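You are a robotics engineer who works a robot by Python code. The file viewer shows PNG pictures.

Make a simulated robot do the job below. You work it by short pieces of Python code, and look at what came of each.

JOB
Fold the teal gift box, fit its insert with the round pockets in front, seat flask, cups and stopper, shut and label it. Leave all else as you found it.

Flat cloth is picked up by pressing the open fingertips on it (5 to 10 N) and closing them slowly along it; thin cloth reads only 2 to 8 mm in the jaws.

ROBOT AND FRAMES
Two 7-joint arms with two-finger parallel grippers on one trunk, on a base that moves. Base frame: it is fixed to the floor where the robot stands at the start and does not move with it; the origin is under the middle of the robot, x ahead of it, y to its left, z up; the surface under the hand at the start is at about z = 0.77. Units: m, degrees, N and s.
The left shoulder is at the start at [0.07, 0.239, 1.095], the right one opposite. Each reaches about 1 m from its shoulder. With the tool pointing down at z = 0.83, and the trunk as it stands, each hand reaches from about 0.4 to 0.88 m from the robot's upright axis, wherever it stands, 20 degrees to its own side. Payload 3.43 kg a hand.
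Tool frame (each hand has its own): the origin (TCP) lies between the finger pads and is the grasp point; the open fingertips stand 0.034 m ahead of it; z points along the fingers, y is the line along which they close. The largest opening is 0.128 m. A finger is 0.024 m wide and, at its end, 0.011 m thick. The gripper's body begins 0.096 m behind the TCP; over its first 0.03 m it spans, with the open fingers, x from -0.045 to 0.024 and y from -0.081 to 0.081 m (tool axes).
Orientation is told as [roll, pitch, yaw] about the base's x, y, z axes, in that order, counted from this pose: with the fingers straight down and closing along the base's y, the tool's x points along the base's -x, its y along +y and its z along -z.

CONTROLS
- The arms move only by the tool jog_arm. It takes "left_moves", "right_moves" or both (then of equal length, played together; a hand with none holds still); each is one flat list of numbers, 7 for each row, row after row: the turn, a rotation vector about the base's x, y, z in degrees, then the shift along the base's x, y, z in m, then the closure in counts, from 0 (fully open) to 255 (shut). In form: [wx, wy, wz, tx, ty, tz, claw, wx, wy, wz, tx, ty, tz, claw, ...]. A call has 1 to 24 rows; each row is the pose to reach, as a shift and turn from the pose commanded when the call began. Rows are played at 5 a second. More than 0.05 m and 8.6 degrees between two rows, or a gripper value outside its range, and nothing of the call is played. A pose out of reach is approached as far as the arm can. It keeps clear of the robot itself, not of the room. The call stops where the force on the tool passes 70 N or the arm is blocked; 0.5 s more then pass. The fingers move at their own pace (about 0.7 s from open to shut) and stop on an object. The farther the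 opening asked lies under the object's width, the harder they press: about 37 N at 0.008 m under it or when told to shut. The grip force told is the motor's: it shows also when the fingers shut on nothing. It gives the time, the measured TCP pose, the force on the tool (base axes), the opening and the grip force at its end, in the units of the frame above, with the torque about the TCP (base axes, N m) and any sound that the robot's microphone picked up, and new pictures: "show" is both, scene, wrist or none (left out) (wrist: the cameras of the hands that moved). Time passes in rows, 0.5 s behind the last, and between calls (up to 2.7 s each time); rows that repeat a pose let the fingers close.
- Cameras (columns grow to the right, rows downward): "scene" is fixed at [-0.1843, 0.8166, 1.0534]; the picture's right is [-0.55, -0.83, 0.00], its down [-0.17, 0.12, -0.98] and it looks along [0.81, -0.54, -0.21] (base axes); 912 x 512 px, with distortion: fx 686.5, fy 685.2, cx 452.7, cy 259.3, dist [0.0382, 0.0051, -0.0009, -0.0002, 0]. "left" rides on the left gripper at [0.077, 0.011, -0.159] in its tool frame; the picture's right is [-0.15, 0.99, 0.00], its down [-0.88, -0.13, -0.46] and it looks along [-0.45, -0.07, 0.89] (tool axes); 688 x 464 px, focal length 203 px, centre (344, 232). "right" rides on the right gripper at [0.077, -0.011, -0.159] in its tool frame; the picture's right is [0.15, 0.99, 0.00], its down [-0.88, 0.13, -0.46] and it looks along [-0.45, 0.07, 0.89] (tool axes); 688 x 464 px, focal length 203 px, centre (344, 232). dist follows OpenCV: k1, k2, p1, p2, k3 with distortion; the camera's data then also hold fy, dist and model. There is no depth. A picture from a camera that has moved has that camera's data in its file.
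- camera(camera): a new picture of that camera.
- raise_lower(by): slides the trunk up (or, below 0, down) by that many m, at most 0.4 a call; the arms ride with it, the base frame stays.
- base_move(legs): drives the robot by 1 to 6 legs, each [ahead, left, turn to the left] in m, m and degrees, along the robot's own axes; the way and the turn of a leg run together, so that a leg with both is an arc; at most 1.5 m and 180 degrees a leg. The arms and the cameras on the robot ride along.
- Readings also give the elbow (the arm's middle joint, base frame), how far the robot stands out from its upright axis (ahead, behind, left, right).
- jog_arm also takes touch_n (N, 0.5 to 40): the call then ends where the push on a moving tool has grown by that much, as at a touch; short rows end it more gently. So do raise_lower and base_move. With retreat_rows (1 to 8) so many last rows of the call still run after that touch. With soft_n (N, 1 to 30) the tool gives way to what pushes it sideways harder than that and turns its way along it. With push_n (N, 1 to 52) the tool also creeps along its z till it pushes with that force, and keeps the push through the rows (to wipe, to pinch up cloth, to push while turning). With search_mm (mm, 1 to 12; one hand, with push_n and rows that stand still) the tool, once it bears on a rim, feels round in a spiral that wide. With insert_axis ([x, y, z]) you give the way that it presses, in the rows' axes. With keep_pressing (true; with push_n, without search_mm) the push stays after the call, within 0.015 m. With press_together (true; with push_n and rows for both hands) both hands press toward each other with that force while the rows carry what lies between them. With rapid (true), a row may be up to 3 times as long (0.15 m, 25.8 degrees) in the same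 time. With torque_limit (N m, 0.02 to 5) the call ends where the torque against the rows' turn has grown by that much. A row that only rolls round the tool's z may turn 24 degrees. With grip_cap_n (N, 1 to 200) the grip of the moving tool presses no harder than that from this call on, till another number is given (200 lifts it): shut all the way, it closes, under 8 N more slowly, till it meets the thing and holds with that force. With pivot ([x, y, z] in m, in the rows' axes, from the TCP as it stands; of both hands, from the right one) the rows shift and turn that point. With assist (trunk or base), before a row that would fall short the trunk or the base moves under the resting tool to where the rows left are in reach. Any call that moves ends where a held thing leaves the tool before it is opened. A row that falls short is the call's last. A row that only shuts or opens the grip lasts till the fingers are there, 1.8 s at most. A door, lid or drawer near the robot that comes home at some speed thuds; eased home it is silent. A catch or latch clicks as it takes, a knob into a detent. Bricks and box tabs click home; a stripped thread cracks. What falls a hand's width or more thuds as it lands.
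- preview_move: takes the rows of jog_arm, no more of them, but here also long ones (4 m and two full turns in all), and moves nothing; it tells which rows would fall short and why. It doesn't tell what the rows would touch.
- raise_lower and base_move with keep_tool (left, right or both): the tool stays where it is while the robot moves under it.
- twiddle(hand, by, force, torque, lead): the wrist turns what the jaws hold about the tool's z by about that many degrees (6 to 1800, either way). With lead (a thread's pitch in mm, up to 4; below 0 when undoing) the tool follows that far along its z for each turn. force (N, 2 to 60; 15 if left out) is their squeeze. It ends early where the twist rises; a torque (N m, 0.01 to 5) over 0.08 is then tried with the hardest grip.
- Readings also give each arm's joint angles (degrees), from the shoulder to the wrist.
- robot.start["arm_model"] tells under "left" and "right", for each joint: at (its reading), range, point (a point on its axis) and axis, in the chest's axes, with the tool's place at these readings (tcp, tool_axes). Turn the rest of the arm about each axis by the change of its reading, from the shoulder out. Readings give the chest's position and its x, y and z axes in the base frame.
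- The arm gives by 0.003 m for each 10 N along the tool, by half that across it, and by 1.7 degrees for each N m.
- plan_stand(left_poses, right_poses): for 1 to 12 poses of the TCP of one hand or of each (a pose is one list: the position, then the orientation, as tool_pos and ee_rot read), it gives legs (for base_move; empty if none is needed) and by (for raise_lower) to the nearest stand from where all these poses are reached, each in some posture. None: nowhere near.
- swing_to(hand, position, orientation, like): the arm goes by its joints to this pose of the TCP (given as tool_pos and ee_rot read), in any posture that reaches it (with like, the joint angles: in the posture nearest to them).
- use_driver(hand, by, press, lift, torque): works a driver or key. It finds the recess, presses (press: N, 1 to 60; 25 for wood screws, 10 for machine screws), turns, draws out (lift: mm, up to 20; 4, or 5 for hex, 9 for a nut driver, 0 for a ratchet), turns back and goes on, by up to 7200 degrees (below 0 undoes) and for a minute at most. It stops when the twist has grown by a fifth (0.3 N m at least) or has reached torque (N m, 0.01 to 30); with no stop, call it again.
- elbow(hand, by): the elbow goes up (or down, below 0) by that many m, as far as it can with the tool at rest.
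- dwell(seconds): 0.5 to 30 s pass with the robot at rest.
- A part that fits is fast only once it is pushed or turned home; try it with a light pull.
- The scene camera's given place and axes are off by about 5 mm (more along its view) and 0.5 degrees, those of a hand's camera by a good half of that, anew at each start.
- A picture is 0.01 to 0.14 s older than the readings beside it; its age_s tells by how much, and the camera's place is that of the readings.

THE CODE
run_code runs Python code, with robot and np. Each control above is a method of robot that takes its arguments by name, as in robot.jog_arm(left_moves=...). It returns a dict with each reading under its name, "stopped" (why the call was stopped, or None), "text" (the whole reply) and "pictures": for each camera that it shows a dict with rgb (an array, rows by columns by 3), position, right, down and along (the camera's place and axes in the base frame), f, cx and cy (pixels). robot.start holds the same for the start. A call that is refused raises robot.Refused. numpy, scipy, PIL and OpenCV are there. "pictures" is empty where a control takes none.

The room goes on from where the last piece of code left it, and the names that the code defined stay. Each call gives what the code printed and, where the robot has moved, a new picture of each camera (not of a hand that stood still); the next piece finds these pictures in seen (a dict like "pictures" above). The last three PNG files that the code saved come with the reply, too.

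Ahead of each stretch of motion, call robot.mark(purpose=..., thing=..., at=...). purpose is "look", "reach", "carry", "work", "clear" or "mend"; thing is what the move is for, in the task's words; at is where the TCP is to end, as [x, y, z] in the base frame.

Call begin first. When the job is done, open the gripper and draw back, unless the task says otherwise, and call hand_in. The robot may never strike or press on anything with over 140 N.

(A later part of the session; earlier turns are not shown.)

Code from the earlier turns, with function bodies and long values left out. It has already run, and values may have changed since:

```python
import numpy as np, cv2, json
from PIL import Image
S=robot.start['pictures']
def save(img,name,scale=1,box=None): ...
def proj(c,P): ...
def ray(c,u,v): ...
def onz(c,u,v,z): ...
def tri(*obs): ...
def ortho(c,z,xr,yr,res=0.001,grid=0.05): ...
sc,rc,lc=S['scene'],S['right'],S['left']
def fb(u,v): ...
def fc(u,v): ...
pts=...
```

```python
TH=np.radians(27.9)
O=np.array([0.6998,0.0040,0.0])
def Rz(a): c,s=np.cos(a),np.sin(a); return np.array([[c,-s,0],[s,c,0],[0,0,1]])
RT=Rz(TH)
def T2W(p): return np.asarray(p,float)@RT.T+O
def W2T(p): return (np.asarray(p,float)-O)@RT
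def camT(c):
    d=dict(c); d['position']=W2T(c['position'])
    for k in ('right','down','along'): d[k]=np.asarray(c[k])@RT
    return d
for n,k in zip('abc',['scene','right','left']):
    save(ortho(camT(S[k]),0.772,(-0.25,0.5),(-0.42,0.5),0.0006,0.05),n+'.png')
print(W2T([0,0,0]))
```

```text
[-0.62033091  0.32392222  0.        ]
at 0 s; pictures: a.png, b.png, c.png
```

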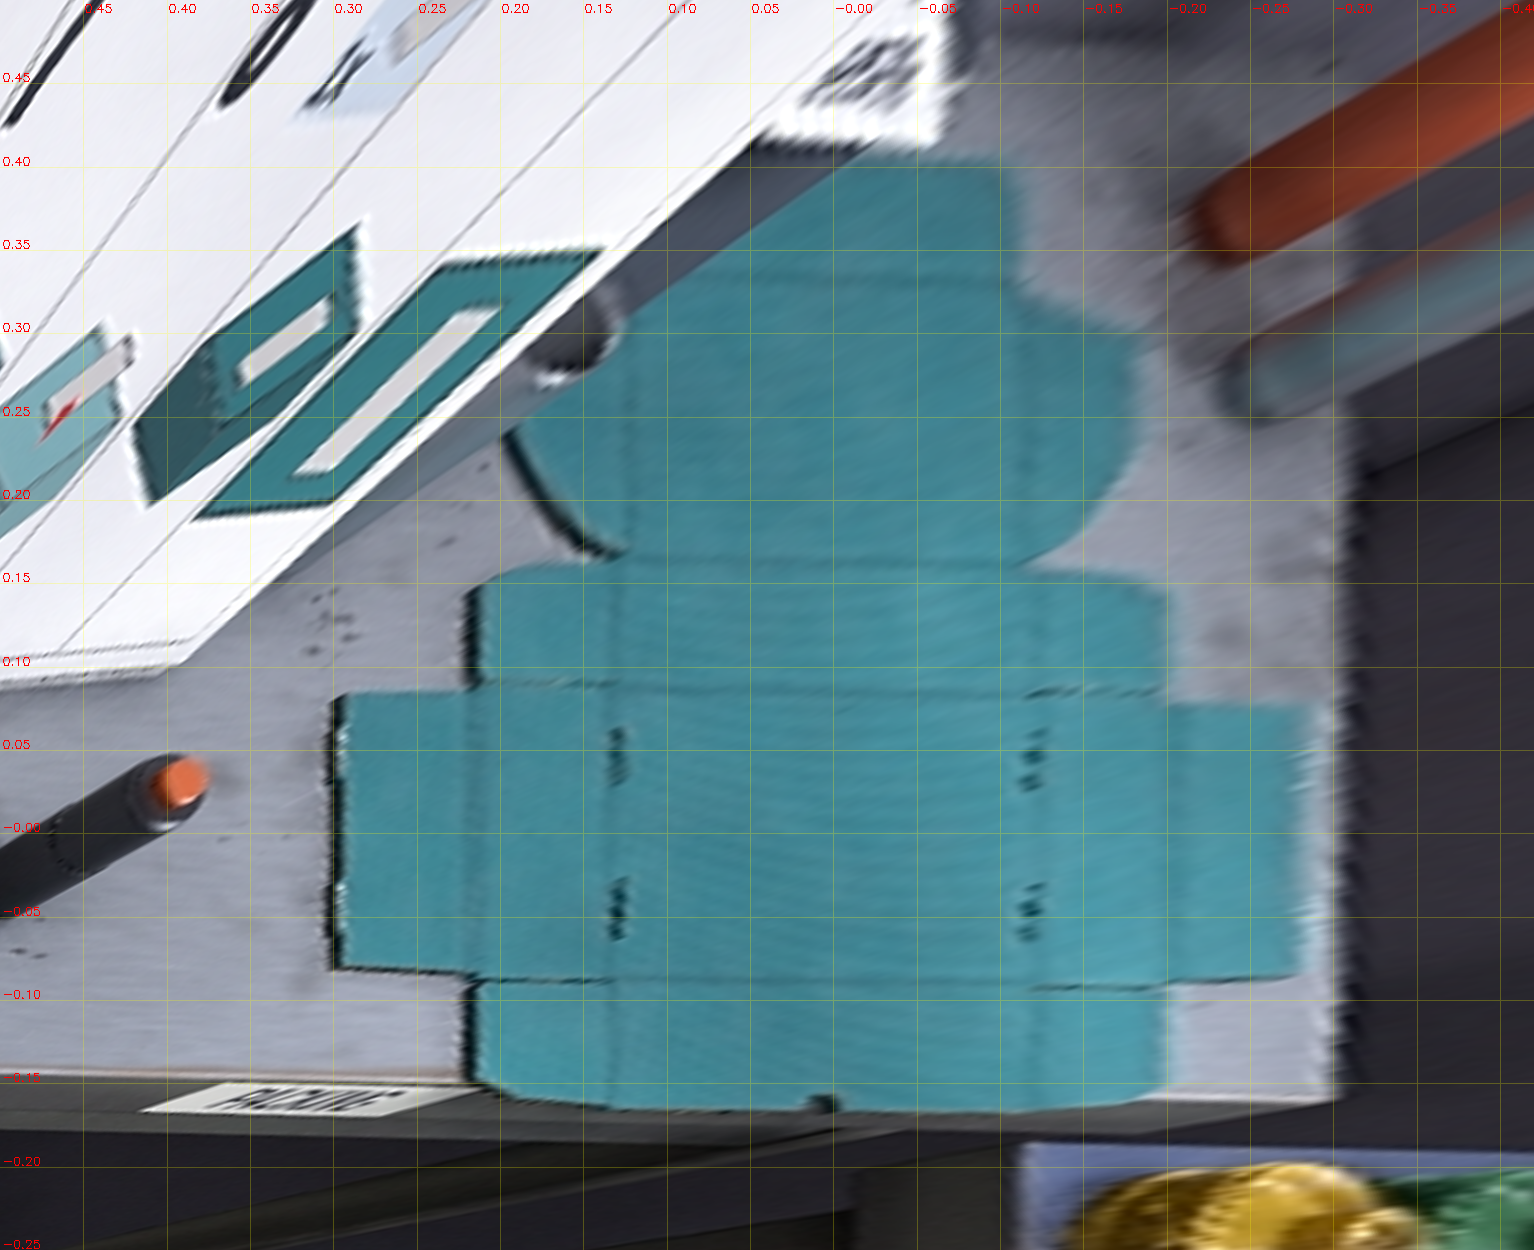

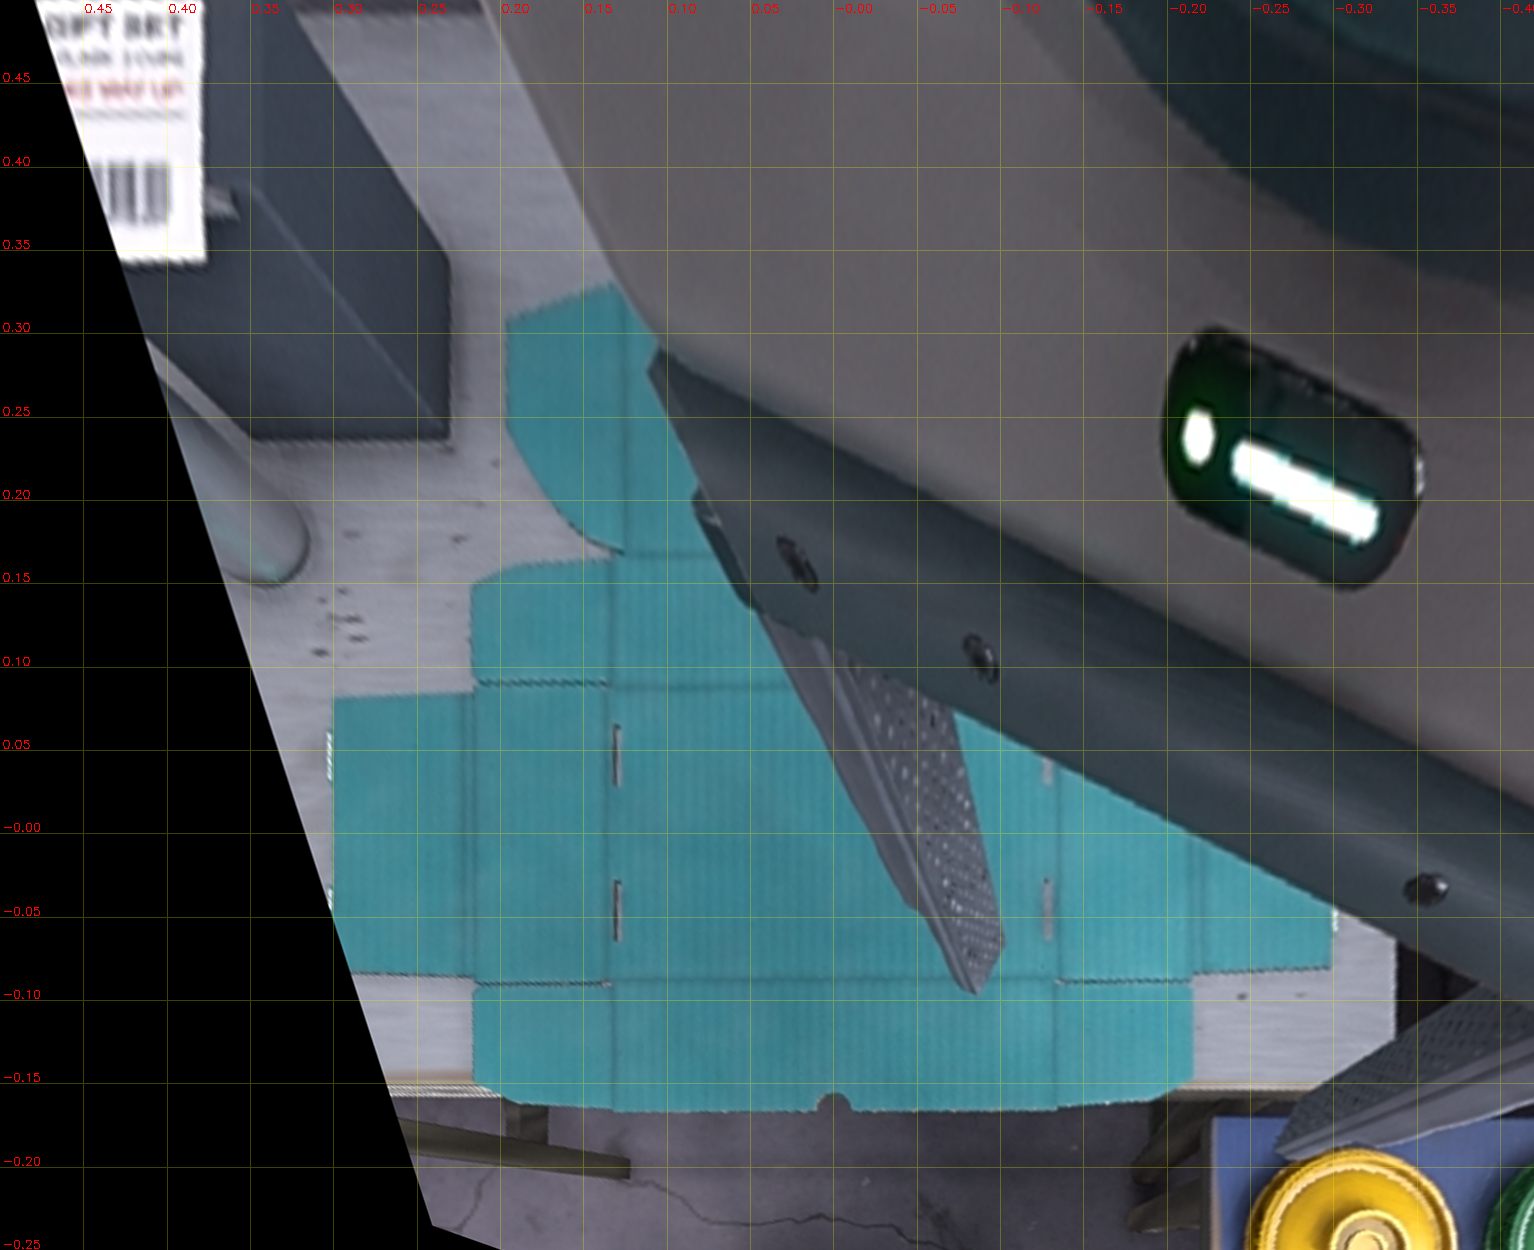

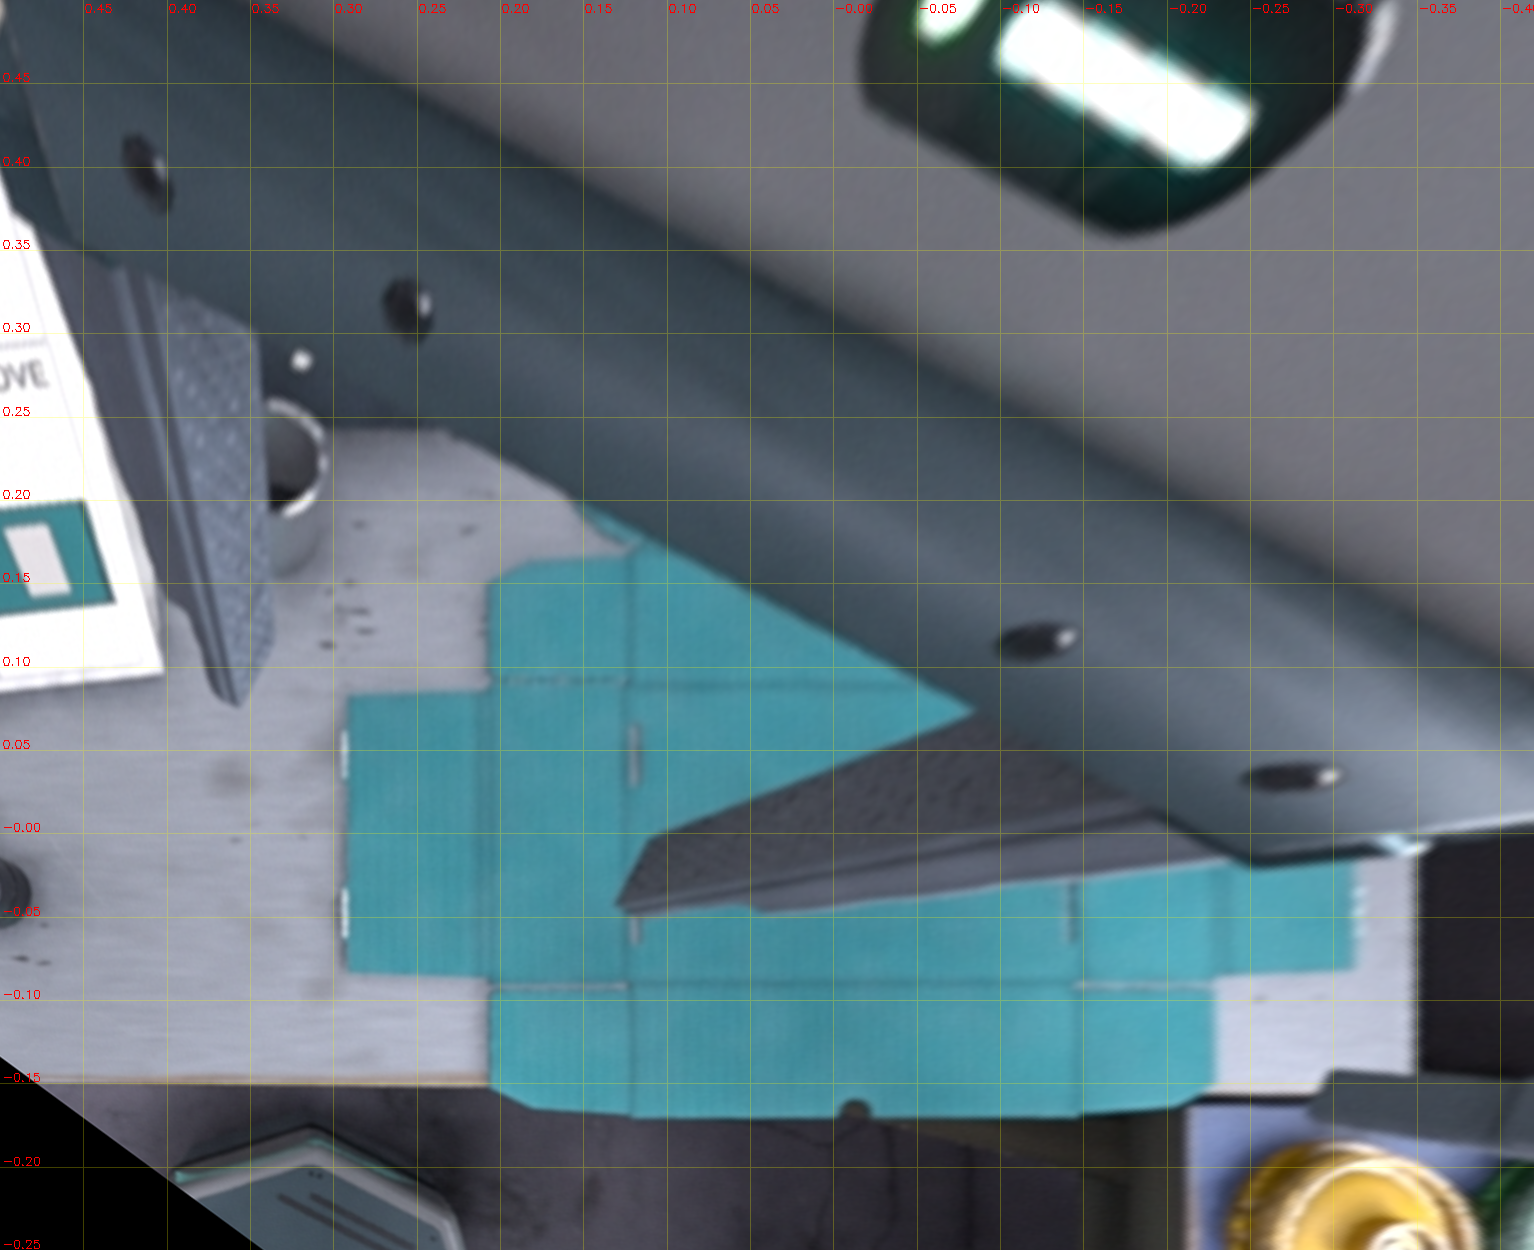

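```python
from scipy.spatial.transform import Rotation as Rot, Slerp
from scipy.optimize import least_squares
np.set_printoptions(precision=4,suppress=True,linewidth=160)
sT,rT,lT=camT(sc),camT(rc),camT(lc)
print('cams',sT['position'],rT['position'],lT['position'])
print('blue corner',tri((sT,680.5,274),(rT,308,198)), tri((lT,124,259),(rT,308,198)))
print('tan',onz(sT,51,335,0.769), tri((rT,678,365),(lT,548,296)))
print('left thing',onz(sT,33,457,0.769))
print('card',onz(sT,128,482,0.769),onz(sT,386,329,0.769),onz(lT,438,187,0.775),onz(lT,679,0,0.775))
print('stopper top',tri((sT,433,333.5),(lT,478.5,66.5)))
print('label corner',tri((sT,384,248),(rT,640,364.5)),tri((sT,384,248),(rT,659,324)))
print('flask base',onz(sT,444,237,0.769),'cup',onz(sT,484.5,239,0.769))
print('card top right', tri((sT,284,125.5),(lT,649,390)))
save(S['scene']['rgb'],'a.png',7,(630,110,760,230))
save(S['scene']['rgb'],'b.png',4,(660,130,912,400))
```

```text
cams [-0.4011  1.1318  1.0534] [-0.2413 -0.1433  1.0775] [-0.0817  0.3209  1.1428]
blue corner (array([-0.1644, -0.2369,  0.7438]), [array([-1. , -0.2]), array([-0.5, -1. ])]) (array([-0.1649, -0.2326,  0.7614]), [array([-0.3, -0.8]), array([-0. ,  1.2])])
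tan [0.4672 0.6229 0.769 ] (array([0.5891, 0.5241, 0.7379]), [array([-2.3, -6.3]), array([2.1, 5.8])])
left thing [0.1641 0.827  0.769 ]
card [0.0587 0.8174 0.769 ] [0.0992 0.3979 0.769 ] [0.0974 0.403  0.775 ] [0.0554 0.7553 0.775 ]
stopper top (array([-0.0354,  0.5026,  0.8138]), [array([0.5, 0.2]), array([0.4, 0.2])])
label corner (array([0.242 , 0.2019, 0.855 ]), [array([ -4.6, -12.9]), array([-14.9, -15.3])]) (array([0.2013, 0.2496, 0.8461]), [array([-0.2, -0.6]), array([-0.8, -0.7])])
flask base [ 0.3729 -0.2519  0.769 ] cup [ 0.278  -0.2736  0.769 ]
card top right (array([0.2452, 0.416 , 1.0413]), [array([-1.3, -3.6]), array([-8.4, -6.3])])
at 0 s; pictures: a.png, b.png
```

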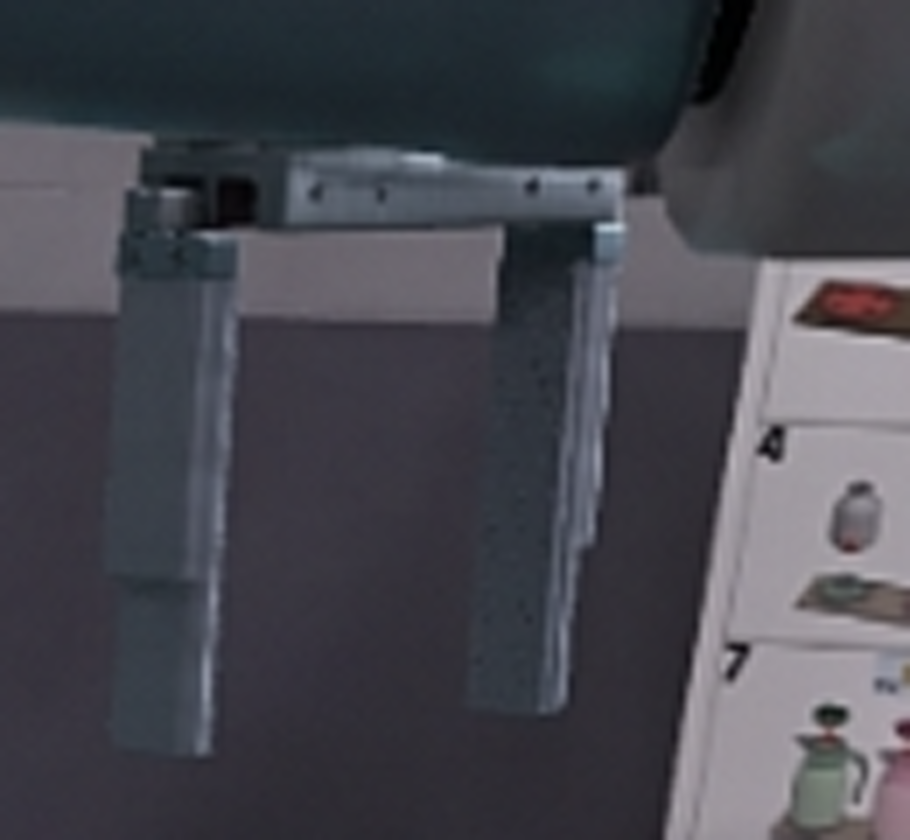

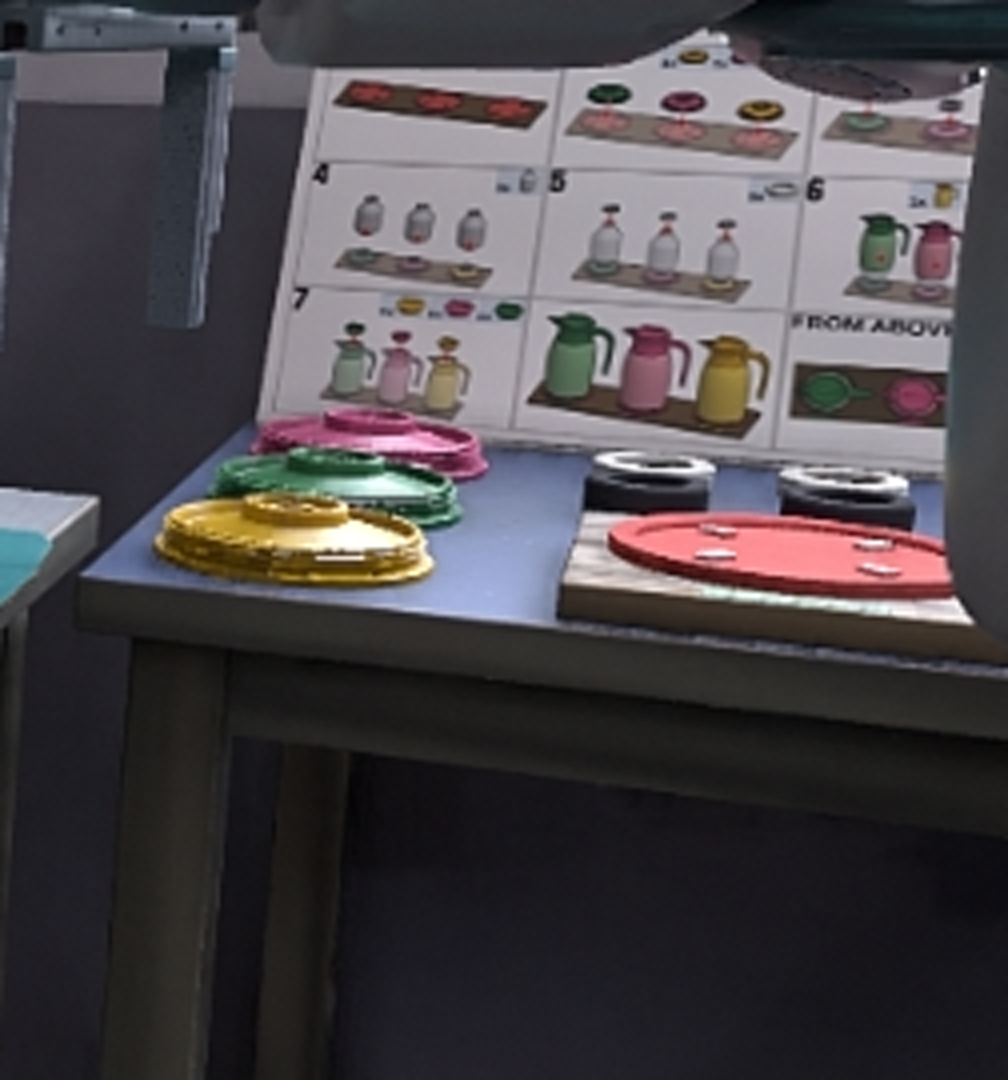

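```python
AM=robot.start['arm_model']
R0=np.diag([-1.,1,-1])
def rpy2R(rpy): return Rot.from_euler('xyz',rpy,degrees=True).as_matrix()@R0
def R2rpy(R): return Rot.from_matrix(R@R0.T).as_euler('xyz',degrees=True)
def unit(v): v=np.asarray(v,float); return v/np.linalg.norm(v)
def rv(axis,deg): return Rot.from_rotvec(unit(axis)*np.radians(deg)).as_matrix()
def ZX(z,x):
    z=unit(z); x=np.asarray(x,float); x=unit(x-z*(x@z)); return np.stack([x,np.cross(z,x),z],1)
X_,Y_,Z_=np.eye(3)
def _rod(a,t):
    K=np.array([[0,-a[2],a[1]],[a[2],0,-a[0]],[-a[1],a[0],0]]); return np.eye(3)+np.sin(t)*K+(1-np.cos(t))*K@K
AMn={h:dict(at=np.array(m['at']),rg=np.array(m['range']),pt=np.array(m['point']),ax=np.array([unit(a) for a in m['axis']]),tcp=np.array(m['tcp']),R=np.array(m['tool_axes']).T) for h,m in AM.items()}
def fk(h,q,full=False):
    m=AMn[h]; R=np.eye(3); t=np.zeros(3); P=[];A=[]
    for i in range(7):
        P.append(R@m['pt'][i]+t); A.append(R@m['ax'][i])
        Ri=_rod(m['ax'][i],np.radians(q[i]-m['at'][i])); ti=m['pt'][i]-Ri@m['pt'][i]
        t=R@ti+t; R=R@Ri
    p=R@m['tcp']+t; Rt=R@m['R']
    return (p,Rt,np.array(P),np.array(A)) if full else (p,Rt)
def ik(h,p,R,q0,it=60,margin=3):
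    m=AMn[h]; q=np.array(q0,float); lo=m['rg'][:,0]+margin; hi=m['rg'][:,1]-margin
    for k in range(it):
        pp,RR,P,A=fk(h,q,True)
        e=np.r_[p-pp,0.25*Rot.from_matrix(R@RR.T).as_rotvec()]
        J=np.vstack([np.cross(A,pp-P).T,0.25*A.T])
        # limit avoidance
        g=np.zeros(7); z=25.
        g+=np.clip((lo+z-q)/z,0,None)**2; g-=np.clip((q-hi+z)/z,0,None)**2
        w=np.ones(7)
        for _ in range(3):
            Jw=J*w; Jp=(Jw.T@np.linalg.inv(Jw@Jw.T+1e-4*np.eye(6)))*w[:,None]
            dq=Jp@e+((np.eye(7)-Jp@J)@(g*0.03) if k<it-8 else 0)*w
            bad=((q+np.degrees(dq)>hi)&(q>=hi-1e-6))|((q+np.degrees(dq)<lo)&(q<=lo+1e-6))
            if not bad.any(): break
            w[bad]=0
        dq=np.degrees(dq); s=np.abs(dq).max()
        if s>10: dq*=10/s
        q=np.clip(q+dq,lo,hi)
        if np.linalg.norm(e)<2e-4 and k>3: break
    pp,RR=fk(h,q)
    return q,np.linalg.norm(p-pp),np.degrees(np.linalg.norm(Rot.from_matrix(R@RR.T).as_rotvec()))
def interp(poses,dp=0.03,da=7.0):
    out=[]
    for (p0,Ra),(p1,Rb) in zip(poses[:-1],poses[1:]):
        p0=np.array(p0,float);p1=np.array(p1,float)
        w=Rot.from_matrix(Rb@Ra.T).as_rotvec()
        n=max(1,int(np.ceil(max(np.linalg.norm(p1-p0)/dp,np.degrees(np.linalg.norm(w))/da))))
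        for i in range(1,n+1): out.append((p0+(p1-p0)*i/n,Rot.from_rotvec(w*i/n).as_matrix()@Ra))
    return out
def simpath(h,stand,poses,q0,verbose=True):
    # stand: (x,y,heading,chest z) in T
    C=np.array([stand[0],stand[1],stand[3]]); Rc=Rz(np.radians(stand[2]))
    p,R=fk(h,q0); cur=(Rc@p+C,Rc@R); q=np.array(q0,float)
    for P in poses:
        wp=wa=0
        for p,R in interp([cur,P]):
            q,ep,ea=ik(h,Rc.T@(p-C),Rc.T@R,q,it=25); wp=max(wp,ep); wa=max(wa,ea)
        cur=P; _,_,PP,_=fk(h,q,True)
        if verbose: print(h[0],np.round(P[0],3),'z',P[1][:,2].round(2),'q',q.round(0),'err %.3f %.0f (path %.3f %.0f)'%(ep,ea,wp,wa),'elb',(Rc@PP[3]+C).round(2),'wr',(Rc@PP[5]+C).round(2))
    return q
qL0=np.array(AM['left']['at']); qR0=np.array(AM['right']['at'])
ZT=0.769
for stand in [(-0.60,0.10,0,1.095)]:
  for camside in (1,-1):
    for yaw in (0,-35):
        print('cam',camside,'yaw',yaw)
        Rh=rv(Z_,yaw)@ZX(X_,camside*Y_)
        simpath('left',stand,[(np.array([-0.23,0.06,0.77]),Rh),(np.array([-0.0,0.06,0.98]),rv(Y_,60)@Rh),(np.array([-0.089,0.06,0.87]),rv(Y_,90)@Rh),(np.array([-0.04,0.06,0.86]),rv(Y_,120)@Rh)],qL0)
```

```text
cam 1 yaw 0
l [-0.23  0.06  0.77] z [1. 0. 0.] q [  95.  -20. -142.  133. -151.  112. -106.] err 0.077 25 (path 0.077 25) elb [-0.14  0.17  1.11] wr [-0.37  0.09  0.87]
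l [-0.    0.06  0.98] z [ 0.5   0.   -0.87] q [ 130.    3. -124.  108.  -89.   55. -169.] err 0.000 0 (path 0.059 19) elb [-0.2   0.34  1.36] wr [-0.12  0.06  1.18]
l [-0.089  0.06   0.87 ] z [ 0.  0. -1.] q [ 101.   12. -102.  108.  -86.   78. -169.] err 0.010 6 (path 0.014 7) elb [-0.12  0.39  1.17] wr [-0.11  0.06  1.1 ]
l [-0.04  0.06  0.86] z [-0.5   0.   -0.87] q [  73.    8.  -66.   88.  -83.  112. -169.] err 0.060 18 (path 0.060 18) elb [-0.12  0.37  0.98] wr [-0.    0.07  1.09]
cam 1 yaw -35
l [-0.23  0.06  0.77] z [ 0.82 -0.57  0.  ] q [  98.  -20. -144.  141. -161.  112. -115.] err 0.053 29 (path 0.058 29) elb [-0.14  0.17  1.12] wr [-0.38  0.13  0.9 ]
l [-0.    0.06  0.98] z [ 0.41 -0.57 -0.71] q [ 130.   18. -134.  117. -120.   16. -154.] err 0.000 0 (path 0.040 24) elb [-0.2   0.45  1.34] wr [-0.1   0.2   1.15]
l [-0.089  0.06   0.87 ] z [ 0.   -0.57 -0.82] q [ 121.   18. -136.  120.  -92.   11. -169.] err 0.007 6 (path 0.007 6) elb [-0.17  0.45  1.29] wr [-0.11  0.2   1.06]
l [-0.04  0.06  0.86] z [-0.41 -0.57 -0.71] q [  57.   21.  -50.   98.  -85.   92. -169.] err 0.038 22 (path 0.038 22) elb [-0.18  0.47  0.89] wr [0.   0.23 1.03]
cam -1 yaw 0
l [-0.23  0.06  0.77] z [1. 0. 0.] q [  95.  -20. -144.  133. -153.  112.   74.] err 0.079 25 (path 0.082 25) elb [-0.14  0.17  1.1 ] wr [-0.36  0.1   0.86]
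l [-0.    0.06  0.98] z [ 0.5   0.   -0.87] q [ 121.    8. -113.  108.  -96.   68.   10.] err 0.000 0 (path 0.065 19) elb [-0.16  0.37  1.31] wr [-0.12  0.06  1.18]
l [-0.089  0.06   0.87 ] z [ 0.  0. -1.] q [ 109.    9. -112.  104.  -75.   68.   -1.] err 0.000 0 (path 0.000 0) elb [-0.13  0.38  1.22] wr [-0.09  0.06  1.11]
l [-0.04  0.06  0.86] z [-0.5   0.   -0.87] q [  96.    4. -107.   68.  -51.   92.  -31.] err 0.000 0 (path 0.000 0) elb [-0.11  0.33  1.13] wr [0.08 0.06 1.06]
cam -1 yaw -35
l [-0.23  0.06  0.77] z [ 0.82 -0.57  0.  ] q [ -31.    1.  -29.  133. -154.   20. -129.] err 0.000 0 (path 0.047 7) elb [-0.73  0.33  0.71] wr [-0.42  0.2   0.77]
l [-0.    0.06  0.98] z [ 0.41 -0.57 -0.71] q [  52.    3.  -27.  117. -134.  109.  -37.] err 0.000 0 (path 0.015 6) elb [-0.18  0.35  0.86] wr [-0.1   0.2   1.15]
l [-0.089  0.06   0.87 ] z [ 0.   -0.57 -0.82] q [  45.    9.  -34.  116. -114.  108.  -17.] err 0.000 0 (path 0.000 0) elb [-0.21  0.39  0.82] wr [-0.09  0.2   1.06]
l [-0.04  0.06  0.86] z [-0.41 -0.57 -0.71] q [ 54.   9. -38.  85. -90. 106. -16.] err 0.000 0 (path 0.000 0) elb [-0.17  0.39  0.87] wr [0.06 0.2  1.03]
at 0 s; pictures: none, as the robot has not moved
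```

```python
def wallpose(h,phi,hinge,y,rtip,off=0.0):
    # tool lies in a plane through hinge (x,z) at angle phi above -x; fingertips at radius rtip
    e=np.array([-np.cos(np.radians(phi)),0,np.sin(np.radians(phi))]); n=np.array([np.sin(np.radians(phi)),0,np.cos(np.radians(phi))])
    R=ZX(-e,Y_ if h=='right' else -Y_)
    return (np.array([hinge[0],y,hinge[1]])+e*(rtip+0.034)+n*off,R)
def H1(th,dx=0): return (0.0885+dx-0.177*np.cos(np.radians(th)),0.7705+0.177*np.sin(np.radians(th)))
for stand in [(-0.60,0.10,0,1.095),(-0.60,0.10,0,1.2),(-0.55,0.10,0,1.2)]:
    print(stand)
    for h,y,q0 in (('right',-0.04,qR0),('left',0.06,qL0)):
        simpath(h,stand,[wallpose(h,40,H1(0),y,0.05),wallpose(h,50,H1(45),y,0.05),wallpose(h,90,H1(70),y,0.05),wallpose(h,120,H1(0),y,0.05)],q0)
    for h,s,q0 in (('right',-1,qR0),('left',1,qL0)):
        simpath(h,stand,[(np.array([0.14,s*0.11,0.806]),rv(X_,-s*15)@R0)],q0)
```

```text
(-0.6, 0.1, 0, 1.095)
r [-0.153 -0.04   0.824] z [ 0.77 -0.   -0.64] q [  81.   23. -111.  141. -151.  112.   30.] err 0.058 8 (path 0.058 8) elb [-0.14 -0.28  1.02] wr [-0.28  0.02  0.96]
r [-0.091 -0.04   0.96 ] z [ 0.64 -0.   -0.77] q [ 112.   35. -105.  141. -117.   86.   19.] err 0.010 2 (path 0.053 8) elb [-0.19 -0.36  1.23] wr [-0.23 -0.03  1.15]
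r [ 0.028 -0.04   1.021] z [ 0. -0. -1.] q [ 112.   28. -101.   89.  -70.   91.  -31.] err 0.000 0 (path 0.000 0) elb [-0.17 -0.31  1.24] wr [ 0.03 -0.04  1.26]
r [-0.047 -0.04   0.843] z [-0.5  -0.   -0.87] q [  95.   26. -106.   84.  -59.   94.  -35.] err 0.000 0 (path 0.000 0) elb [-0.14 -0.3   1.12] wr [ 0.07 -0.04  1.05]
l [-0.153  0.06   0.824] z [ 0.77 -0.   -0.64] q [  93.   -4. -116.  135. -138.  110.   52.] err 0.000 0 (path 0.006 1) elb [-0.11  0.28  1.1 ] wr [-0.33  0.06  0.98]
l [-0.091  0.06   0.96 ] z [ 0.64 -0.   -0.77] q [ 110.    8. -100.  127. -114.   92.   31.] err 0.000 0 (path 0.000 0) elb [-0.13  0.36  1.24] wr [-0.24  0.06  1.14]
l [0.028 0.06  1.021] z [ 0. -0. -1.] q [107.   7. -92.  75. -74.  95. -22.] err 0.000 0 (path 0.000 0) elb [-0.12  0.36  1.22] wr [0.03 0.06 1.26]
l [-0.047  0.06   0.843] z [-0.5  -0.   -0.87] q [ 89.   5. -97.  69. -61.  97. -26.] err 0.000 0 (path 0.000 0) elb [-0.11  0.35  1.09] wr [0.07 0.06 1.05]
r [ 0.14  -0.11   0.806] z [ 0.    0.26 -0.97] q [  74.   30.  -67.   66.  -96.   89. -147.] err 0.000 0 (path 0.000 0) elb [-0.16 -0.33  1.  ] wr [ 0.14 -0.17  1.03]
l [0.14  0.11  0.806] z [ 0.   -0.26 -0.97] q [  79.   11.  -78.   59.  -94.   82. -134.] err 0.000 0 (path 0.000 0) elb [-0.11  0.39  1.02] wr [0.14 0.17 1.03]
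(-0.6, 0.1, 0, 1.2)
r [-0.153 -0.04   0.824] z [ 0.77 -0.   -0.64] q [  89.   10. -144.  141. -161.  103.   60.] err 0.010 4 (path 0.018 4) elb [-0.11 -0.2   1.17] wr [-0.32 -0.02  0.98]
r [-0.091 -0.04   0.96 ] z [ 0.64 -0.   -0.77] q [ 113.   26. -130.  141. -136.   76.   37.] err 0.010 1 (path 0.023 3) elb [-0.16 -0.3   1.34] wr [-0.23 -0.03  1.14]
r [ 0.028 -0.04   1.021] z [ 0. -0. -1.] q [ 116.   25. -122.   94.  -66.   70.  -32.] err 0.000 0 (path 0.000 0) elb [-0.17 -0.29  1.36] wr [ 0.03 -0.04  1.26]
r [-0.047 -0.04   0.843] z [-0.5  -0.   -0.87] q [  94.   20. -124.   79.  -54.   79.  -44.] err 0.000 0 (path 0.000 0) elb [-0.12 -0.26  1.21] wr [ 0.07 -0.04  1.05]
l [-0.153  0.06   0.824] z [ 0.77 -0.   -0.64] q [  77.   -2. -123.  126. -154.  110.   46.] err 0.000 0 (path 0.000 0) elb [-0.12  0.3   1.09] wr [-0.33  0.06  0.98]
l [-0.091  0.06   0.96 ] z [ 0.64 -0.   -0.77] q [  96.    6. -107.  127. -128.   95.   34.] err 0.000 0 (path 0.000 0) elb [-0.11  0.35  1.24] wr [-0.24  0.06  1.14]
l [0.028 0.06  1.021] z [ 0. -0. -1.] q [ 98.   8. -94.  80. -82.  89. -19.] err 0.000 0 (path 0.000 0) elb [-0.11  0.37  1.26] wr [0.03 0.06 1.26]
l [-0.047  0.06   0.843] z [-0.5  -0.   -0.87] q [ 79.   4. -97.  64. -70.  93. -30.] err 0.000 0 (path 0.000 0) elb [-0.11  0.33  1.12] wr [0.07 0.06 1.05]
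r [ 0.14  -0.11   0.806] z [ 0.    0.26 -0.97] q [  67.   28.  -69.   60.  -99.   81. -152.] err 0.000 0 (path 0.000 0) elb [-0.17 -0.31  1.06] wr [ 0.14 -0.17  1.03]
l [0.14  0.11  0.806] z [ 0.   -0.26 -0.97] q [  72.    9.  -80.   53.  -97.   75. -139.] err 0.000 0 (path 0.000 0) elb [-0.13  0.38  1.07] wr [0.14 0.17 1.03]
(-0.55, 0.1, 0, 1.2)
r [-0.153 -0.04   0.824] z [ 0.77 -0.   -0.64] q [  82.    7. -144.  141. -161.  112.   62.] err 0.033 5 (path 0.047 5) elb [-0.06 -0.17  1.12] wr [-0.31 -0.    0.96]
r [-0.091 -0.04   0.96 ] z [ 0.64 -0.   -0.77] q [ 116.   19. -132.  141. -128.   73.   42.] err 0.039 7 (path 0.052 7) elb [-0.11 -0.25  1.37] wr [-0.19 -0.01  1.15]
r [ 0.028 -0.04   1.021] z [ 0. -0. -1.] q [ 121.   26. -126.  104.  -66.   65.  -26.] err 0.000 0 (path 0.016 3) elb [-0.14 -0.31  1.39] wr [ 0.03 -0.04  1.26]
r [-0.047 -0.04   0.843] z [-0.5  -0.   -0.87] q [  97.   23. -126.   91.  -55.   73.  -38.] err 0.000 0 (path 0.000 0) elb [-0.08 -0.28  1.23] wr [ 0.07 -0.04  1.05]
l [-0.153  0.06   0.824] z [ 0.77 -0.   -0.64] q [  84.  -14. -132.  130. -144.  110.   66.] err 0.000 0 (path 0.016 2) elb [-0.08  0.21  1.14] wr [-0.33  0.06  0.98]
l [-0.091  0.06   0.96 ] z [ 0.64 -0.   -0.77] q [ 104.   -1. -113.  133. -124.   92.   48.] err 0.000 0 (path 0.000 0) elb [-0.07  0.31  1.29] wr [-0.24  0.06  1.14]
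l [0.028 0.06  1.021] z [ 0. -0. -1.] q [ 104.   10. -101.   91.  -76.   81.  -11.] err 0.000 0 (path 0.000 0) elb [-0.07  0.38  1.3 ] wr [0.03 0.06 1.26]
l [-0.047  0.06   0.843] z [-0.5  -0.   -0.87] q [  83.    7. -105.   77.  -65.   85.  -24.] err 0.000 0 (path 0.000 0) elb [-0.06  0.36  1.14] wr [0.07 0.06 1.05]
r [ 0.14  -0.11   0.806] z [ 0.    0.26 -0.97] q [  64.   34.  -69.   75. -100.   81. -143.] err 0.000 0 (path 0.000 0) elb [-0.14 -0.35  1.05] wr [ 0.14 -0.17  1.03]
l [0.14  0.11  0.806] z [ 0.   -0.26 -0.97] q [  70.   15.  -81.   69. -100.   75. -128.] err 0.000 0 (path 0.000 0) elb [-0.09  0.42  1.06] wr [0.14 0.17 1.03]
at 0 s; pictures: none, as the robot has not moved
```

```python
ST={'r':robot.start}; PICS=[dict(robot.start['pictures'])]; LOG=[]
def upd(r):
    ST['r']={**ST['r'],**{k:v for k,v in r.items() if k!='pictures'}}; LOG.append(r['text'])
    return r
def pose(h):
    r=ST['r']; return W2T(r[h+'_tool_pos']), RT.T@rpy2R(r[h+'_ee_rot'])
def force(h): return np.array(ST['r'][h+'_wrist_force'])@RT
def torque(h): return np.array(ST['r'][h+'_wrist_torque'])@RT
def qnow(h): return np.array(ST['r'][h+'_joint angles'])
def standnow():
    r=ST['r']; c=W2T(r['chest position']); return (c[0],c[1],r['robot x, y, heading'][2]-np.degrees(TH),c[2])
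def rep(hs=('left','right')):
    r=ST['r']
    print('t',r['time_s'],'stopped:',r['stopped'], [ (k,v) for k,v in r.items() if 'sound' in k or 'heard' in k])
    for h in hs:
        p,R=pose(h); print(' ',h[0],'p',p,'z',R[:,2].round(3),'x',R[:,0].round(3),'F',force(h).round(1),'M',torque(h).round(2),'w',r[h+'_gripper_width'],'g',r[h+'_grasp_force'],'q',qnow(h).round(0))
def mark(purpose,thing,at): robot.mark(purpose=purpose,thing=thing,at=[float(v) for v in T2W(at)])
def leg_to(x,y,hd):
    r=ST['r']; bx,by,bh=r['robot x, y, heading']
    t=T2W([x,y,0]); d=Rz(-np.radians(bh))@np.array([t[0]-bx,t[1]-by,0]); a=hd+np.degrees(TH)-bh
    k=np.sinc(np.radians(a)/2/np.pi); v=Rz(-np.radians(a)/2)@d/k
    return [float(v[0]),float(v[1]),float(a)]
def cam(n):
    return camT(robot.camera(camera=n)['pictures'][n])
lg=leg_to(-0.60,0.10,0); print(lg)
mark('reach','teal gift box',[-0.046,0.338,1.08])
r=upd(robot.raise_lower(by=0.1))
PICS.append({n:robot.camera(camera=n)['pictures'][n] for n in ('left','right')})
r=upd(robot.base_move(legs=[lg])); print(r['text']); rep(); print(standnow())
```

```text
[0.0730402740246937, -0.21169135975675799, 28.0]
time_s: 4.3
left_tool_pos: [0.4938, 0.2899, 1.0828]
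left_ee_rot: [0.0, 0.1, 28.8]
left_wrist_force: [-0.7, 0.1, 0.5]
left_wrist_torque: [0.02, -0.03, -0.03]
left_gripper_width: 0.1279
left_grasp_force: 0.0
left_joint angles: [90.3, 44.4, -69.5, 110.5, -82.3, 109.3, -112.5]
left_elbow: [0.2215, 0.4592, 1.2044]
right_tool_pos: [0.7858, -0.0776, 1.0185]
right_ee_rot: [0.0, 0.2, 28.8]
right_wrist_force: [0.7, 0.7, 0.4]
right_wrist_torque: [0.02, -0.01, 0.02]
right_gripper_width: 0.128
right_grasp_force: 0.1
right_joint angles: [81.0, 37.4, -66.2, 97.0, -95.3, 108.9, -122.8]
right_elbow: [0.7251, -0.3983, 1.1482]
trunk travel left (down, up): [-0.673, 0.267]
robot x, y, heading: [0.1248, -0.1873, 29.2]
stands out: [0.686, 0.299, 0.597, 0.56]
chest position: [0.1276, -0.1821, 1.1932]
chest axes: [[0.8763, 0.4817, -0.0043], [-0.4817, 0.8764, -0.0003], [0.0037, 0.0023, 1.0]]
t 4.3 stopped: None []
  l p [-0.0483  0.3491  1.0828] z [-0.002 -0.    -1.   ] x [-1.    -0.016  0.002] F [-0.6  0.4  0.5] M [ 0.   -0.04 -0.03] w 0.1279 g 0.0 q [  90.   44.  -70.  110.  -82.  109. -112.]
  r p [ 0.0378 -0.1124  1.0185] z [-0.003 -0.    -1.   ] x [-1.    -0.016  0.003] F [0.9 0.3 0.4] M [ 0.01 -0.02  0.02] w 0.128 g 0.1 q [  81.   37.  -66.   97.  -95.  109. -123.]
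(np.float64(-0.5927724319706431), np.float64(0.1032806559603942), np.float64(1.3000000000000007), np.float64(1.1932))
at 4 s; pictures: scene, right, left
```

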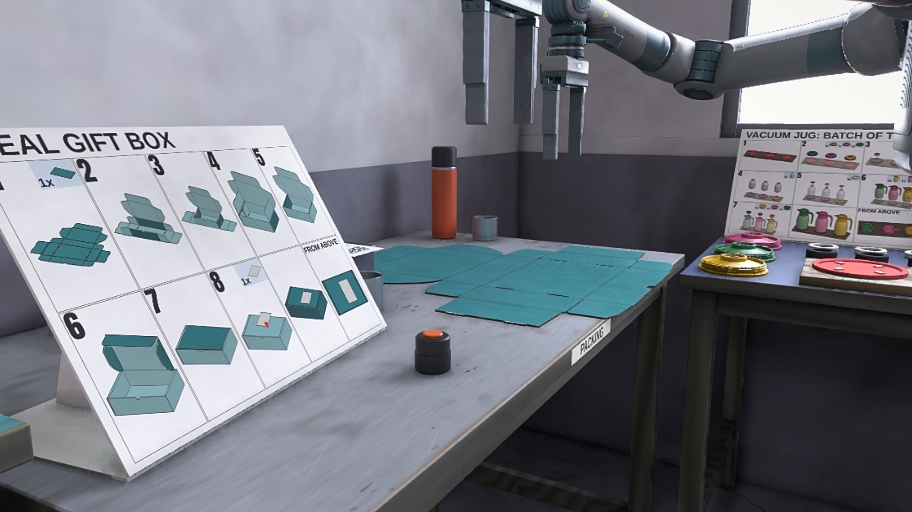

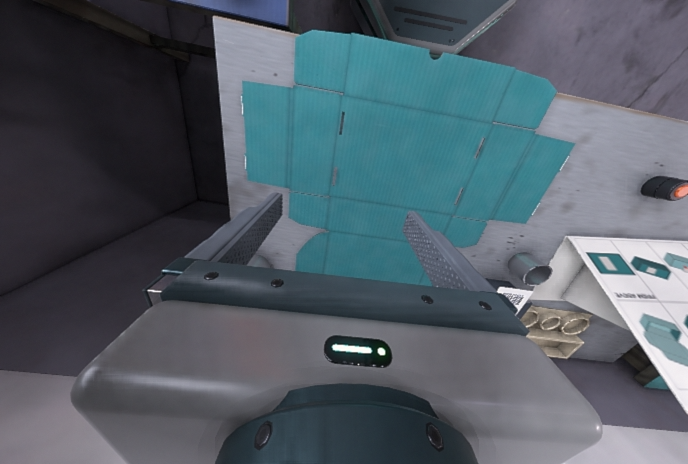

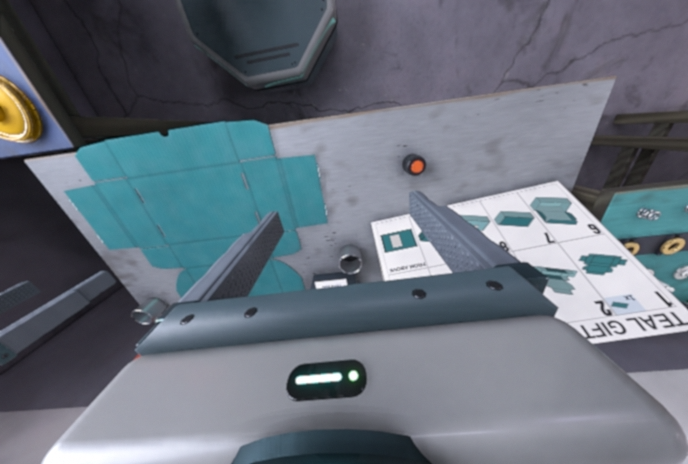

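```python
PICS.append(dict(seen))
rT2,lT2=camT(seen['right']),camT(seen['left'])
save(seen['right']['rgb'],'a.png',8,(470,230,640,390))
save(ortho(rT2,0.772,(-0.22,0.55),(-0.40,0.7),0.0007,0.05),'b.png')
save(ortho(lT2,0.772,(-0.22,0.55),(-0.40,0.7),0.0007,0.05),'c.png')
```

```text
at 4 s; pictures: a.png, b.png, c.png
```

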